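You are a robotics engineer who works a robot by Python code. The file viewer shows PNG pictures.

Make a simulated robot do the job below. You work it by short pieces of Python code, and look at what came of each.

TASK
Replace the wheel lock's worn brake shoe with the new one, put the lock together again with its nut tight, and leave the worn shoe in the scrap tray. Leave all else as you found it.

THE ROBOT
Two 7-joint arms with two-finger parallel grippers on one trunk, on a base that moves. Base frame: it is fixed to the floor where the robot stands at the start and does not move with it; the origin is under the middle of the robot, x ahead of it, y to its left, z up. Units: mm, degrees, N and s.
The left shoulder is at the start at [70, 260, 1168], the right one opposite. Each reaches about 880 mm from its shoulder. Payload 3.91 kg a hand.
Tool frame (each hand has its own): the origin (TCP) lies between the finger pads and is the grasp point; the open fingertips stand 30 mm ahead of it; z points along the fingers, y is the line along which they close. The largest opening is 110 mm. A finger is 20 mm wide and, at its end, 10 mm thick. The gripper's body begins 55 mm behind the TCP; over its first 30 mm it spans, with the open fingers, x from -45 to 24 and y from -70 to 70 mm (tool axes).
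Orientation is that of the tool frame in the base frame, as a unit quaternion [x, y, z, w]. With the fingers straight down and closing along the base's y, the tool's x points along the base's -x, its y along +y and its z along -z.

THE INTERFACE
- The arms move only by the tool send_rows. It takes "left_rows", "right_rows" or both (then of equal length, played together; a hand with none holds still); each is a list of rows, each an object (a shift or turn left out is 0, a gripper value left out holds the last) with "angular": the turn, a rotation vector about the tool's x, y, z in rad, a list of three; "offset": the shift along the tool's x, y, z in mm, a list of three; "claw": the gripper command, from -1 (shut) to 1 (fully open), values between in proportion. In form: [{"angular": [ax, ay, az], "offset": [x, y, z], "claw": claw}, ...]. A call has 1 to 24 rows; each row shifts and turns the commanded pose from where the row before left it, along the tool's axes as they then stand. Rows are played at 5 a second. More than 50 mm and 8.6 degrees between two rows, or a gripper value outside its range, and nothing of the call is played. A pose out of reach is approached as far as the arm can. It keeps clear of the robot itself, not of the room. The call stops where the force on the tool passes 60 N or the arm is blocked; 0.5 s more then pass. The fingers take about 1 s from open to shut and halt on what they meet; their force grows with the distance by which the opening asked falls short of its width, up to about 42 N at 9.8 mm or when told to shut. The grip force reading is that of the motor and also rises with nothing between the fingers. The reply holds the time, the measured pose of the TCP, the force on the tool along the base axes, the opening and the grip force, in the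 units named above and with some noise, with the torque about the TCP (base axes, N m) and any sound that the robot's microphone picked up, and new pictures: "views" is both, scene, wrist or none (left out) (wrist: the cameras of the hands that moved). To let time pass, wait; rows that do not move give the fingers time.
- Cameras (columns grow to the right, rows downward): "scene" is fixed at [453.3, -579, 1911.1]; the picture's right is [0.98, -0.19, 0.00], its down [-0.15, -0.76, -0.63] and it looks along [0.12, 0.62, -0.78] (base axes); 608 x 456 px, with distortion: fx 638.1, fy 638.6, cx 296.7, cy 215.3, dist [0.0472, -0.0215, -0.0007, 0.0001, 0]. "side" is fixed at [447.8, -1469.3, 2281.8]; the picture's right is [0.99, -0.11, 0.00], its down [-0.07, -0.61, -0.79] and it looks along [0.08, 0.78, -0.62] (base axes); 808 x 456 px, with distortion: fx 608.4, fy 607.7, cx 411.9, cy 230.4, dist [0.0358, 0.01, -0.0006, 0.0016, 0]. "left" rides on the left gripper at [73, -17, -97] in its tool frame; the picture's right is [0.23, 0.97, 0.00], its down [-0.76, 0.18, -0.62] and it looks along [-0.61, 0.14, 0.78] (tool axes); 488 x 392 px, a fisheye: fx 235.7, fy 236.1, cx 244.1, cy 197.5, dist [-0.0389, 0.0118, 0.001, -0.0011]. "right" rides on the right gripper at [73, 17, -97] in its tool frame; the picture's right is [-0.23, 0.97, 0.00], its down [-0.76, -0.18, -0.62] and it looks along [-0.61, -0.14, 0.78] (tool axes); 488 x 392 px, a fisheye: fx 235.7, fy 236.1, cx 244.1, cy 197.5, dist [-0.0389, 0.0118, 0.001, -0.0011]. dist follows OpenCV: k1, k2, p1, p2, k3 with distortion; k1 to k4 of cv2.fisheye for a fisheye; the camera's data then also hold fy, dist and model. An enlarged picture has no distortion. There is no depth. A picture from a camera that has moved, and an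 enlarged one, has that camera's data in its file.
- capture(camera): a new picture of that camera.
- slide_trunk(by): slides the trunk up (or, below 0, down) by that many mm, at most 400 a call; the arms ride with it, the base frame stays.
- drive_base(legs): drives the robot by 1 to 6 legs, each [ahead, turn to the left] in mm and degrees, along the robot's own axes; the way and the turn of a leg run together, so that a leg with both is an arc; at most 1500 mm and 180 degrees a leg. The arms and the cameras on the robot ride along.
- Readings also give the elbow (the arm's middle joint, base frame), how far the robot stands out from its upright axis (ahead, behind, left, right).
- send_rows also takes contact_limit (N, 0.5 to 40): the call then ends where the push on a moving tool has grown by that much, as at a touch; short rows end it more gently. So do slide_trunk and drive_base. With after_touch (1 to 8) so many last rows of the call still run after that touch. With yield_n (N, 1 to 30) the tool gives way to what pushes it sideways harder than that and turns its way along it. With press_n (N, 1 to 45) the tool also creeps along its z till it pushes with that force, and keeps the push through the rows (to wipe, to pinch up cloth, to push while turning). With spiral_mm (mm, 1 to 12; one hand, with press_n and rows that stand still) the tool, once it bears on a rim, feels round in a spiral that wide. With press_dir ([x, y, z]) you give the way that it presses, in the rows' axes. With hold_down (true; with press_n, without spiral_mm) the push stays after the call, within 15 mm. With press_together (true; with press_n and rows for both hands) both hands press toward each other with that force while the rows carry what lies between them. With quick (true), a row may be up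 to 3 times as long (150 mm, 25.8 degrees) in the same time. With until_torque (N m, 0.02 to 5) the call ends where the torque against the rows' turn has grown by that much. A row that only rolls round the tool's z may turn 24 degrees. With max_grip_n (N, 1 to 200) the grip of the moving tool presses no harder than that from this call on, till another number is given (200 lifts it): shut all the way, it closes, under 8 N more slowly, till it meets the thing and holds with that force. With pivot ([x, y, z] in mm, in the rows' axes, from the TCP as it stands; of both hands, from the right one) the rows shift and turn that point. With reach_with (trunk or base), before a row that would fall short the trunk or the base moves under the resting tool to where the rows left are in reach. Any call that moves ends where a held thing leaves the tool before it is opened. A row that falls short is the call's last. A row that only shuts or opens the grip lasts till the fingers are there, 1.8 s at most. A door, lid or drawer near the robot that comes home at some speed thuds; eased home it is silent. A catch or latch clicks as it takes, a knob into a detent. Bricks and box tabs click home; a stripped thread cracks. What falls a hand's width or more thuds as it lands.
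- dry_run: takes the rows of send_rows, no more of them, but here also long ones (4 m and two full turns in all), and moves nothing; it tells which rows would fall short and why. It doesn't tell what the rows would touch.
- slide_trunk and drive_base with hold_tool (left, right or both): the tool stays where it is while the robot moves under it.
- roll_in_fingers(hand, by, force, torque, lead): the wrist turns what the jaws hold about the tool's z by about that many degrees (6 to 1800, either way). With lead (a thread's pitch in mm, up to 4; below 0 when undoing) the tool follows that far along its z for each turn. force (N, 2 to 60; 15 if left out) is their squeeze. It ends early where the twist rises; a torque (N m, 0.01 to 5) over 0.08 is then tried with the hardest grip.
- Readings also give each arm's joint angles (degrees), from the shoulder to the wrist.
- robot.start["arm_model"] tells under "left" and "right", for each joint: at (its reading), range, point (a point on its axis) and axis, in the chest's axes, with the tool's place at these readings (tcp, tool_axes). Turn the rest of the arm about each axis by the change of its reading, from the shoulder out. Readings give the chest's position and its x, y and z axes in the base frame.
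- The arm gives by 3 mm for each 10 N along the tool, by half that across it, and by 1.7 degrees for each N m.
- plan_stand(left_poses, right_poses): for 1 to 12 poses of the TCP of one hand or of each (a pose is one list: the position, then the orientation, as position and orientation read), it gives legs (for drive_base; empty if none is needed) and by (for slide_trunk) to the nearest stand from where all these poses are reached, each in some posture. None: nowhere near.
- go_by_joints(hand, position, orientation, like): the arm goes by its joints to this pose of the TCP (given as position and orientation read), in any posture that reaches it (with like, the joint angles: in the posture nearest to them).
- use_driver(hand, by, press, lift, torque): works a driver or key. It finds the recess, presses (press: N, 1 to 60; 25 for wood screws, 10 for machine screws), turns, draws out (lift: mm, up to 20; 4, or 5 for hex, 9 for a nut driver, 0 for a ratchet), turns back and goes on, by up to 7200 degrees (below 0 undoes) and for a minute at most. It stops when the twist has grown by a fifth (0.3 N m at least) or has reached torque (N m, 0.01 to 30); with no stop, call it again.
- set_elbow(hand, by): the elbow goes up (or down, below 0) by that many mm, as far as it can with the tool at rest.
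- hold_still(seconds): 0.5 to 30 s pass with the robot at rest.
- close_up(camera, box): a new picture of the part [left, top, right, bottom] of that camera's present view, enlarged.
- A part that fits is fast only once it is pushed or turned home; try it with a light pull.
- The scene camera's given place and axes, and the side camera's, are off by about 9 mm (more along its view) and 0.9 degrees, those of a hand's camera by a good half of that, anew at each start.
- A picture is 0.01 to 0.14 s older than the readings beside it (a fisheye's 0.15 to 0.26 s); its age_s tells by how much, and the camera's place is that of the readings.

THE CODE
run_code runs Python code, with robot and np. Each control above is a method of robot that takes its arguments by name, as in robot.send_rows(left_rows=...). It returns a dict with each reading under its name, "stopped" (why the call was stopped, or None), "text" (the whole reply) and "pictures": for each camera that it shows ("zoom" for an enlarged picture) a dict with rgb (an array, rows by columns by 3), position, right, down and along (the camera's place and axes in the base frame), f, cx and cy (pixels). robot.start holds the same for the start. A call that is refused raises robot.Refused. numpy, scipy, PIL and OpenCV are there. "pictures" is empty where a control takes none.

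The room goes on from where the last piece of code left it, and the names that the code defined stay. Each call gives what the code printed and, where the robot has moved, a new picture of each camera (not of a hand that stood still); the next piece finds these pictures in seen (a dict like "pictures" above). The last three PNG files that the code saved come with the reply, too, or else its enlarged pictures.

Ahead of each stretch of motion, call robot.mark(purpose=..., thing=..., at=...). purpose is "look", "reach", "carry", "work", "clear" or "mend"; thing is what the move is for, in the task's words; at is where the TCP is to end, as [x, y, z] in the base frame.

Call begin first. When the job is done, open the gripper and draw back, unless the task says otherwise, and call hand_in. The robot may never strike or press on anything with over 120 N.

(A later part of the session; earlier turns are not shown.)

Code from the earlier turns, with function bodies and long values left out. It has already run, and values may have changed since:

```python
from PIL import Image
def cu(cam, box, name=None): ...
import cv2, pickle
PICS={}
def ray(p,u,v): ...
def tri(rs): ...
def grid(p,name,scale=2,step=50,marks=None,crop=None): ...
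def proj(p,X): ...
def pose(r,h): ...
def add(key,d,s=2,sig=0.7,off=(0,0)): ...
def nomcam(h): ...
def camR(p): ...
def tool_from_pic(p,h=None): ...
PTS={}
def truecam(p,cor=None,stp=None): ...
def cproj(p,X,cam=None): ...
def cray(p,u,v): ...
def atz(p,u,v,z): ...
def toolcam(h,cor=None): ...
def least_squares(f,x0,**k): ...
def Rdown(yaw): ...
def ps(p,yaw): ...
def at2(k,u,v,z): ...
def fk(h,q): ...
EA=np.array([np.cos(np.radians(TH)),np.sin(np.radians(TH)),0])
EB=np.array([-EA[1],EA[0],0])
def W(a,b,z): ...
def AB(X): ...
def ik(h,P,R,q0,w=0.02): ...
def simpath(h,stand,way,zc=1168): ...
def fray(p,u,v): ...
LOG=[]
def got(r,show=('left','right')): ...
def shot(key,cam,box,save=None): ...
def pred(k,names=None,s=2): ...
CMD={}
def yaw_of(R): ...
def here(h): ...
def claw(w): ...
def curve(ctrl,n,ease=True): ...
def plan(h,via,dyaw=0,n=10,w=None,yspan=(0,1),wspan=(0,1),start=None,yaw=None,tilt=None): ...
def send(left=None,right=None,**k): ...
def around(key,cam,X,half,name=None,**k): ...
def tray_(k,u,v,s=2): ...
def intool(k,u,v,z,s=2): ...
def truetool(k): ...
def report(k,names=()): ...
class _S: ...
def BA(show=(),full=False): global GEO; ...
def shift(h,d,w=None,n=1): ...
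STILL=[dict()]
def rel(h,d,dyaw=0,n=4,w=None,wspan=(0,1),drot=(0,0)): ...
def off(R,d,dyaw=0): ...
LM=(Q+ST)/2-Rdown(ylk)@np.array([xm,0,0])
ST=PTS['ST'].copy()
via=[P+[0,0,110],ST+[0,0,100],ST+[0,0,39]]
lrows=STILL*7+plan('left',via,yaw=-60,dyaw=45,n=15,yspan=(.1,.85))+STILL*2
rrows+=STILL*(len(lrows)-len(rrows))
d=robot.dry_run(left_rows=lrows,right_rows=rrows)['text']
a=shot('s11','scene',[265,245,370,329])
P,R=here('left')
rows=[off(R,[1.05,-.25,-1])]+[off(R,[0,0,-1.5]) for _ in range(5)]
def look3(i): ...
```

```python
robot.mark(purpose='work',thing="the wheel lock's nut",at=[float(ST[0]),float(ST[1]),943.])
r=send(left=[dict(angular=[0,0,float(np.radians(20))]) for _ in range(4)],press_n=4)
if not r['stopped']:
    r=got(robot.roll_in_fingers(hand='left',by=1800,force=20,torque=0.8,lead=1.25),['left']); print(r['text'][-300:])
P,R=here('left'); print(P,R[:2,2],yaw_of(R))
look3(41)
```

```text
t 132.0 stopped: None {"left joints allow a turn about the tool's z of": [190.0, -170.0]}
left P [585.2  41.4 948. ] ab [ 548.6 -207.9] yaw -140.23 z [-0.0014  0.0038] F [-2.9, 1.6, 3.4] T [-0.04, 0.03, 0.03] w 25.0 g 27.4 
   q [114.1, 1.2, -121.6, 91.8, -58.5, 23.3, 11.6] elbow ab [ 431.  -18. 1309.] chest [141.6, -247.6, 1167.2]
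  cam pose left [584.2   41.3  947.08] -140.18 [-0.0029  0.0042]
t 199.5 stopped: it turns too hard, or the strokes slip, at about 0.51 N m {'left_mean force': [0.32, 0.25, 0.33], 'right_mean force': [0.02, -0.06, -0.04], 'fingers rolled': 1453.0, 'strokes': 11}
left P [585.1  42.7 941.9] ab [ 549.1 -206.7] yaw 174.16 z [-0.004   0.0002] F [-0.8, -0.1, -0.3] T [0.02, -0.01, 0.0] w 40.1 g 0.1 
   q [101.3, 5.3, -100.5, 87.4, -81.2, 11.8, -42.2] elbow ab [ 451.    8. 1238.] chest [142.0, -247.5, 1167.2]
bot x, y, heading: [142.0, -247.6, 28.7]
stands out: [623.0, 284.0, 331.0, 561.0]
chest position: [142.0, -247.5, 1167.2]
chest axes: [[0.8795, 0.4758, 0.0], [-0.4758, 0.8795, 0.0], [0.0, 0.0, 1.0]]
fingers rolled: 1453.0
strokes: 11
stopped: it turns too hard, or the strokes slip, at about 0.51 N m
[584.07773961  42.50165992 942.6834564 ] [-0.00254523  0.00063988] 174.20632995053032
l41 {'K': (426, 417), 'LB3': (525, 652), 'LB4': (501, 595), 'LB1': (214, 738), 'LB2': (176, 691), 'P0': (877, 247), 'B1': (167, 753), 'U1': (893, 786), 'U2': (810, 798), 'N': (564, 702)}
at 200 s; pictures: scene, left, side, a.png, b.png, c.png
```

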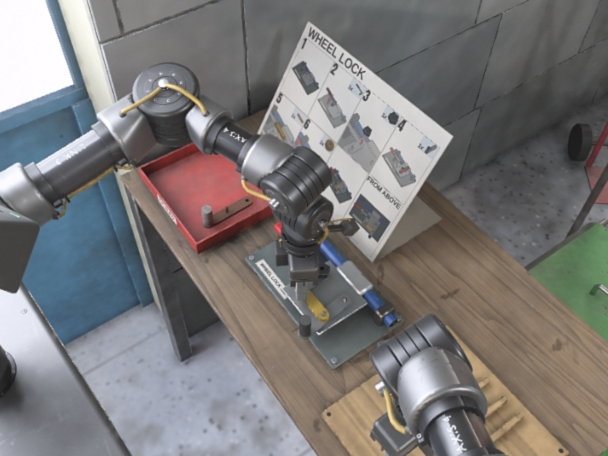

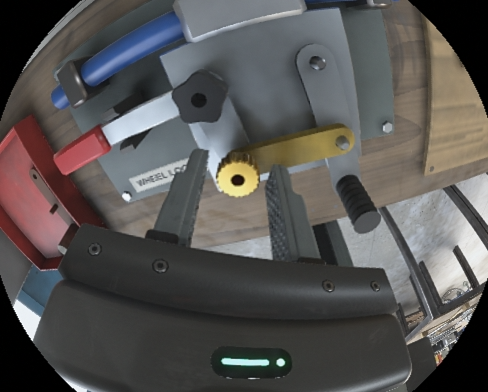

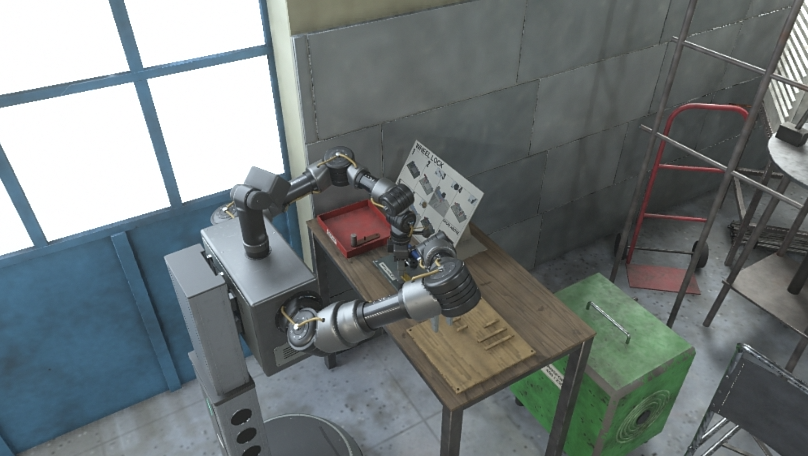

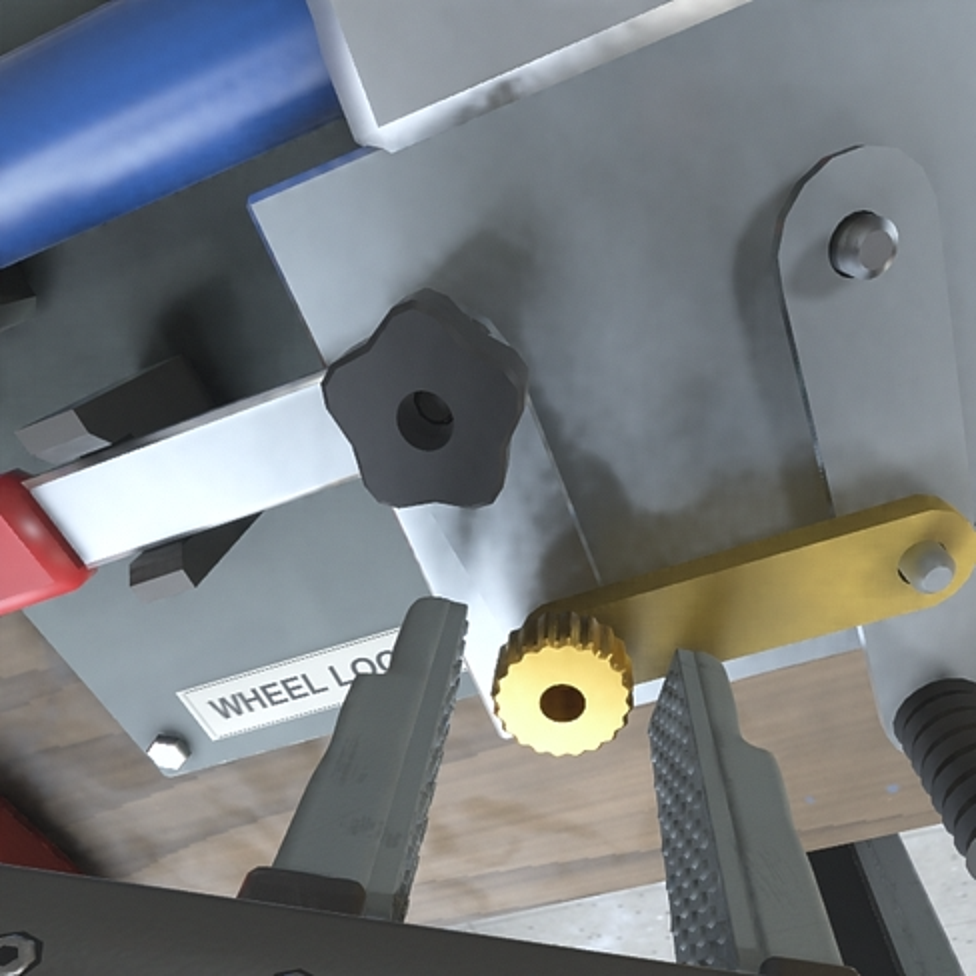

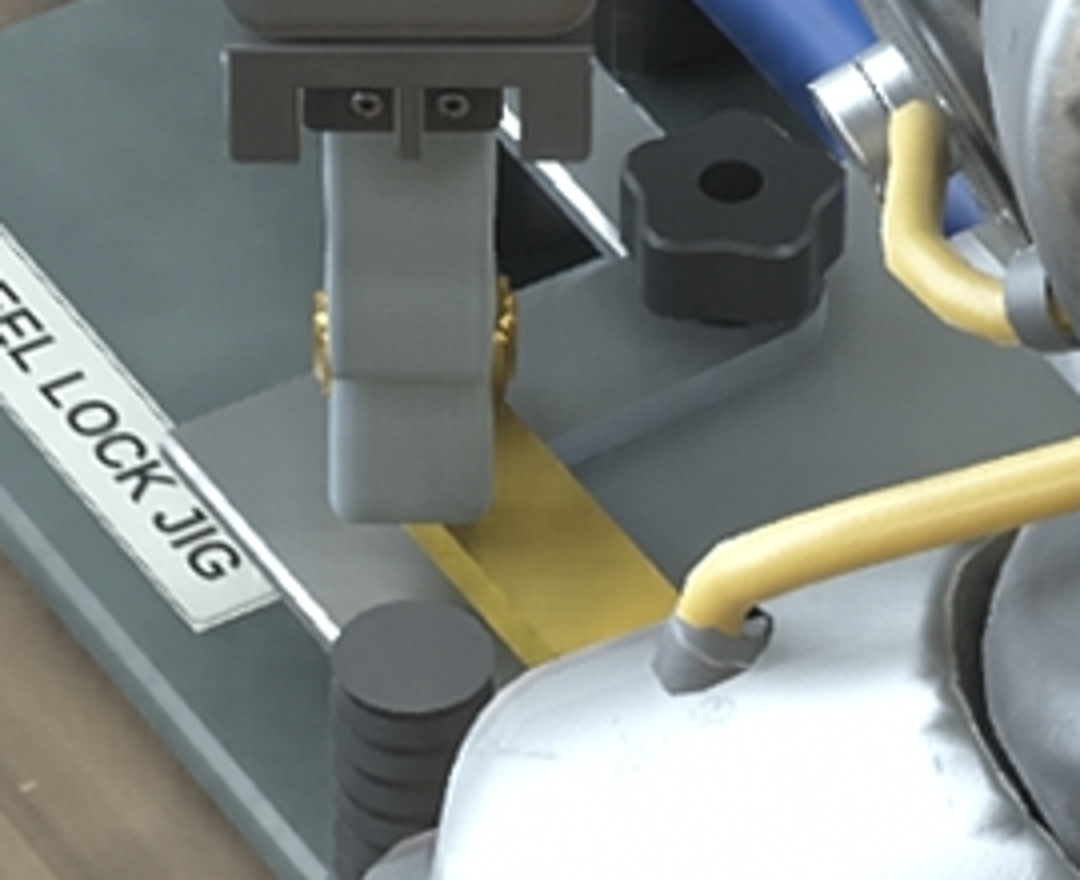

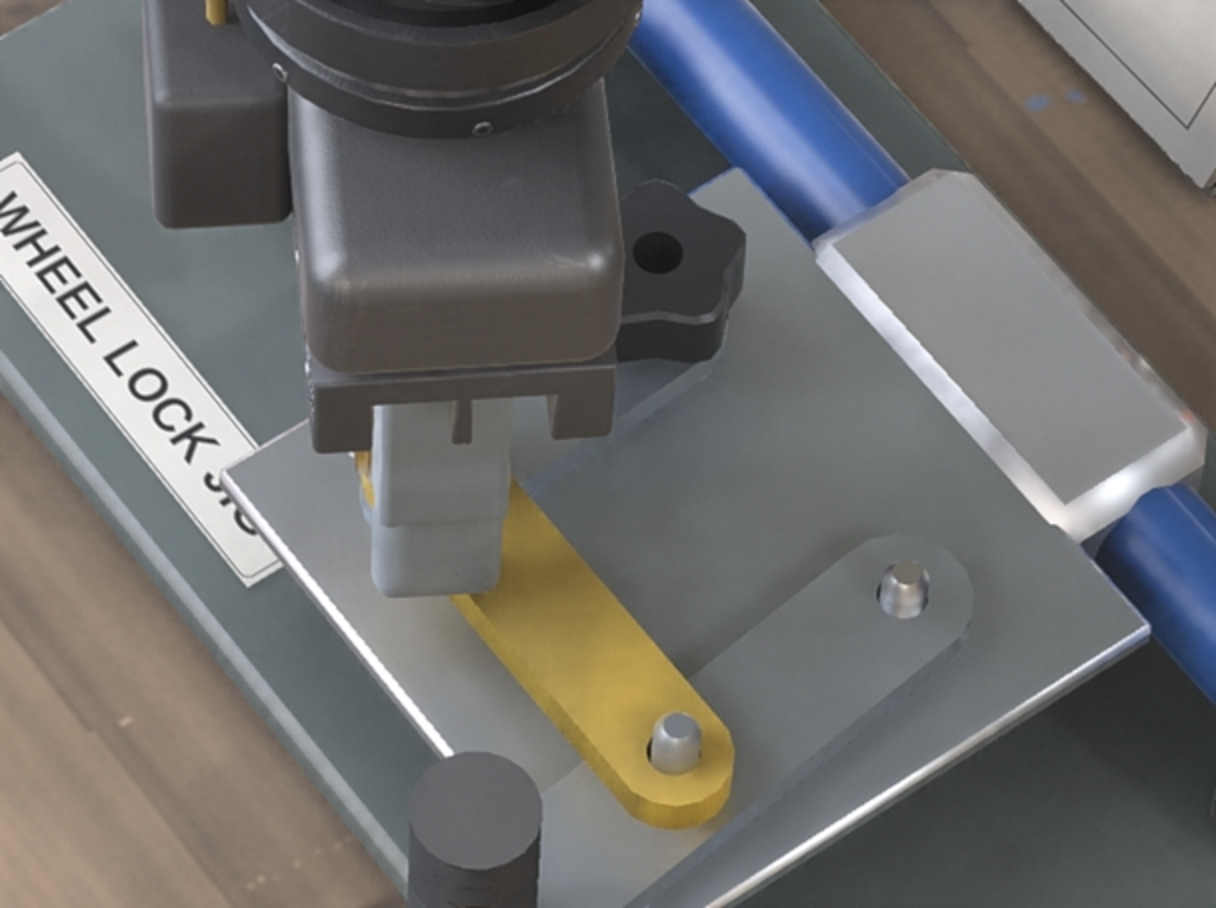

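```python
around('l42','left',PTS['N'],48)
def boost(k,c):
    im=PICS[k]['rgb'][c[1]-50:c[1]+50,c[0]-50:c[0]+50].astype(float)/255
    return cv2.resize((im**0.55*255).astype(np.uint8),None,fx=5,fy=5,interpolation=cv2.INTER_CUBIC)
c=cproj(PICS['l42'],PTS['N'])[0].round().astype(int)
Image.fromarray(np.hstack([boost('l14',(247,266)),boost('l42',c)])).save('a.png')
around('r40','right',LM+[0,0,-20],42,'b.png');
```

```text
Traceback (most recent call last):
  File "code61", line 8, in <module>
    around('r40','right',LM+[0,0,-20],42,'b.png');
    ~~~~~~^^^^^^^^^^^^^^^^^^^^^^^^^^^^^^^^^^^^^^^
  File "code21", line 12, in around
    a=shot(key,cam,[int(max(0,u-hx)),int(max(0,v-half)),int(min(Wd,u+hx)),int(min(H,v+half))])
  File "code17", line 11, in shot
    p=_shot(key,cam,box,save); p['stop']=NSTOP[0]; return p
  File "code5", line 8, in shot
    r = robot.close_up(camera=cam, box=box)
Refused: -114 is not a number from 0 to 392
at 200 s; pictures: a.png
```

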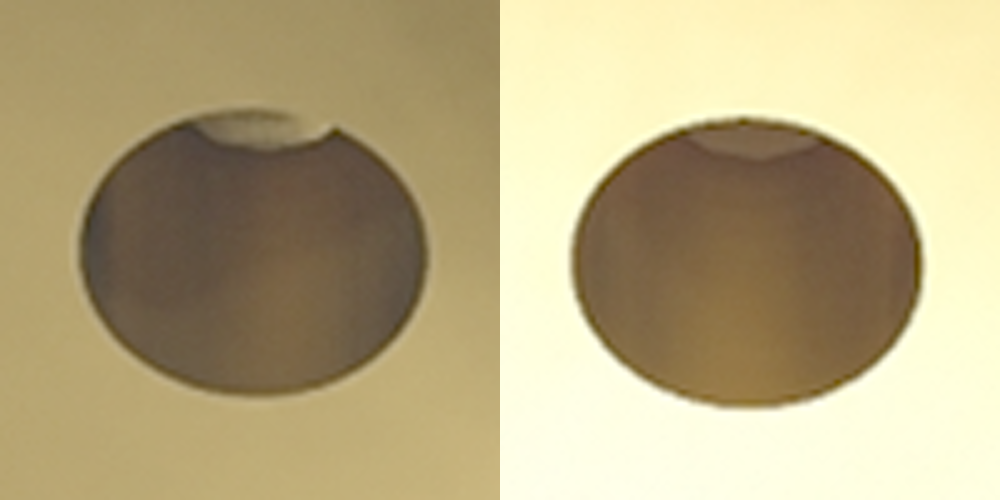

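```python
E=W(455,-120,1050)
robot.mark(purpose='clear',thing="the wheel lock",at=[float(x) for x in E])
P,R=here('left'); CMD['left'][2]=40
rows=plan('left',[P+[0,0,85],E],n=9,w=80,wspan=(.4,1))
r=send(left=rows)
a=shot('s50','scene',[275,258,380,342]); Image.fromarray(np.hstack([PICS['s2']['rgb'],a['rgb']])).save('a.png')
a=shot('s51','scene',[150,115,310,265]); Image.fromarray(np.hstack([PICS['s4']['rgb'],a['rgb']])).save('b.png')
a=shot('d50','side',[365,235,465,315]); Image.fromarray(np.vstack([PICS['d2']['rgb'],a['rgb']])).save('c.png')
print([ (l.get('clock'),k,v) for l in LOG for k,v in l.items() if 'sound' in k or 'heard' in k])
```

```text
left max step 26.2 0.0
t 201.7 stopped: None {"left joints allow a turn about the tool's z of": [150.0, -200.0]}
left P [ 463.1   82.1 1051.4] ab [ 454.8 -119.7] yaw 174.38 z [ 0.002  -0.0001] F [-0.3, -0.3, -0.2] T [0.0, -0.03, -0.02] w 79.7 g 0.1 
   q [125.2, 20.8, -108.1, 119.5, -69.3, 25.9, -25.9] elbow ab [ 374.  103. 1370.] chest [142.0, -247.8, 1167.5]
  cam pose left [ 461.85   83.29 1050.68] 174.32 [0.0042 0.0011]
[]
at 202 s; pictures: scene, left, side, a.png, b.png, c.png
```

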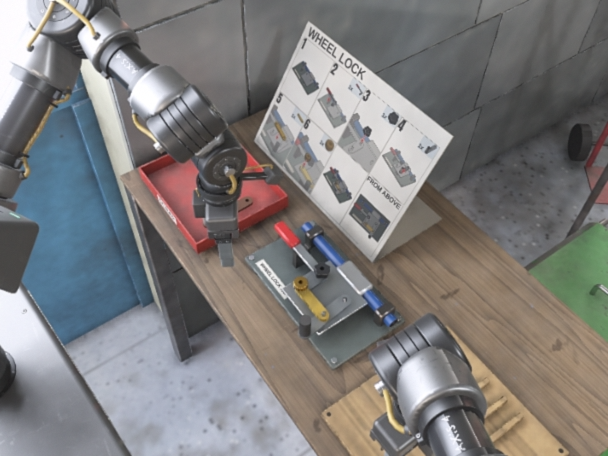

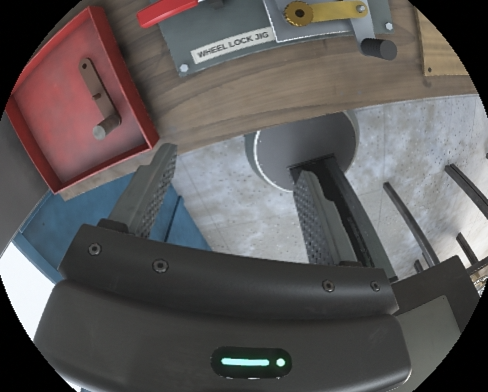

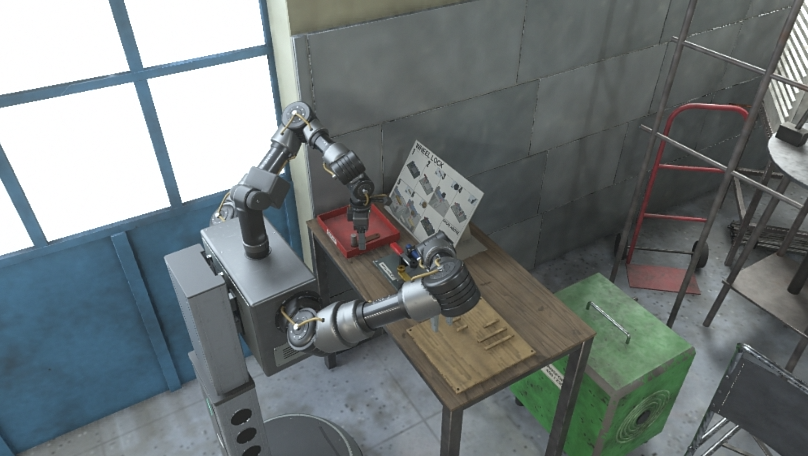

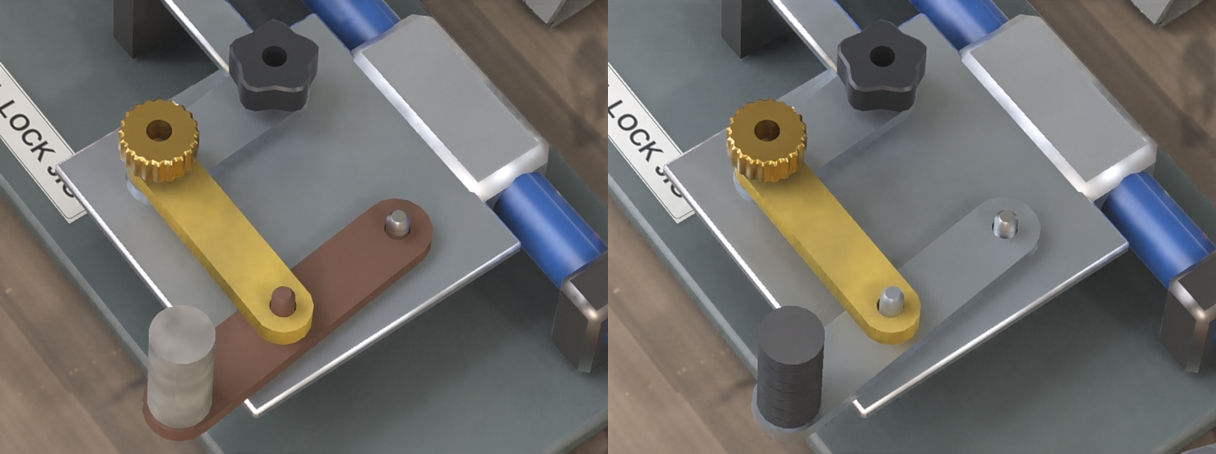

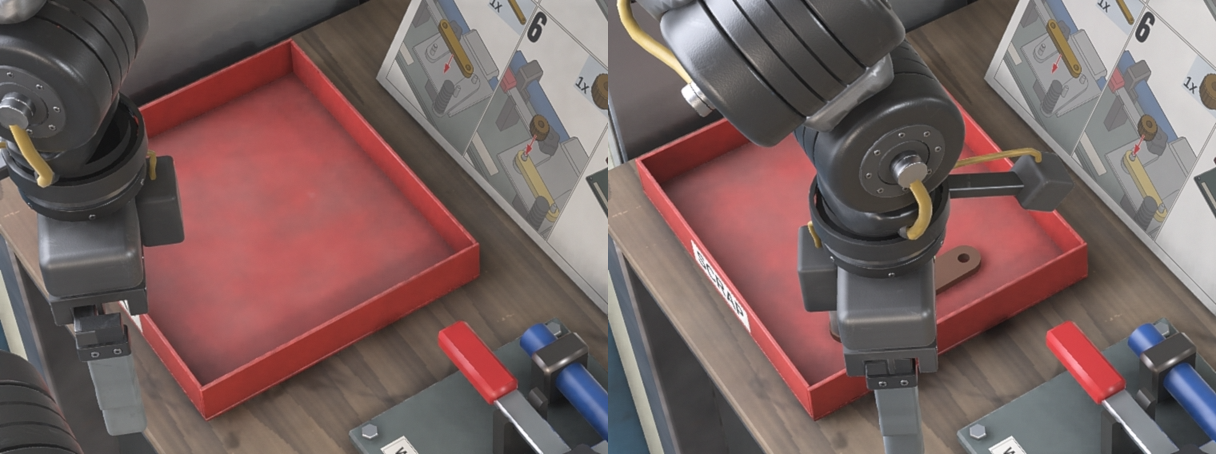

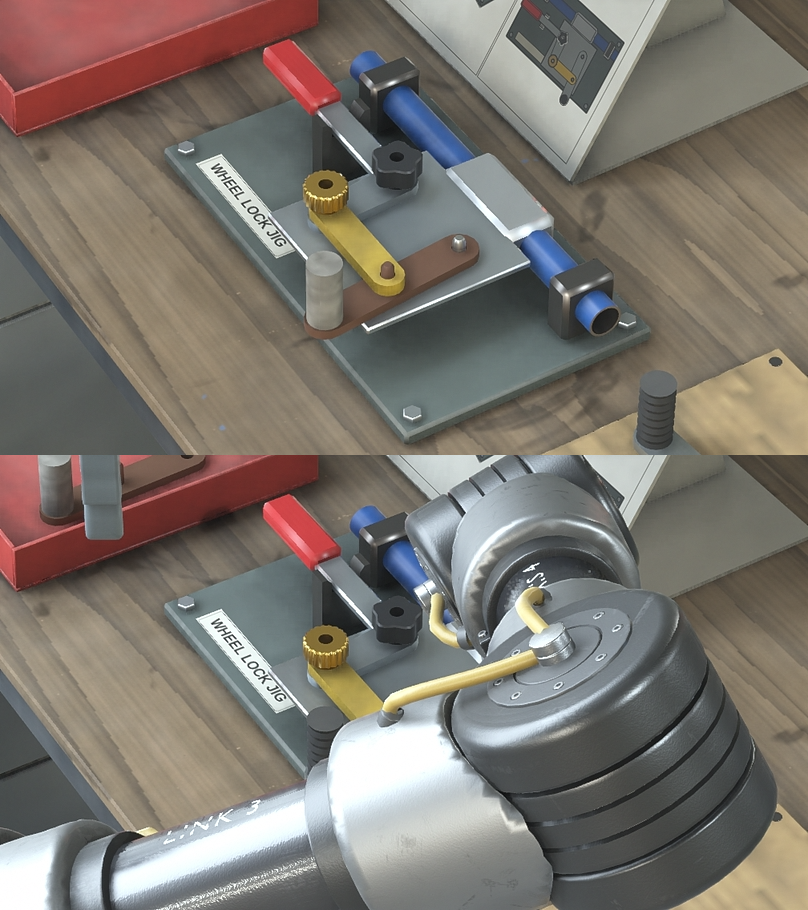

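Request:
hand_in()

```text
Handed in.
```

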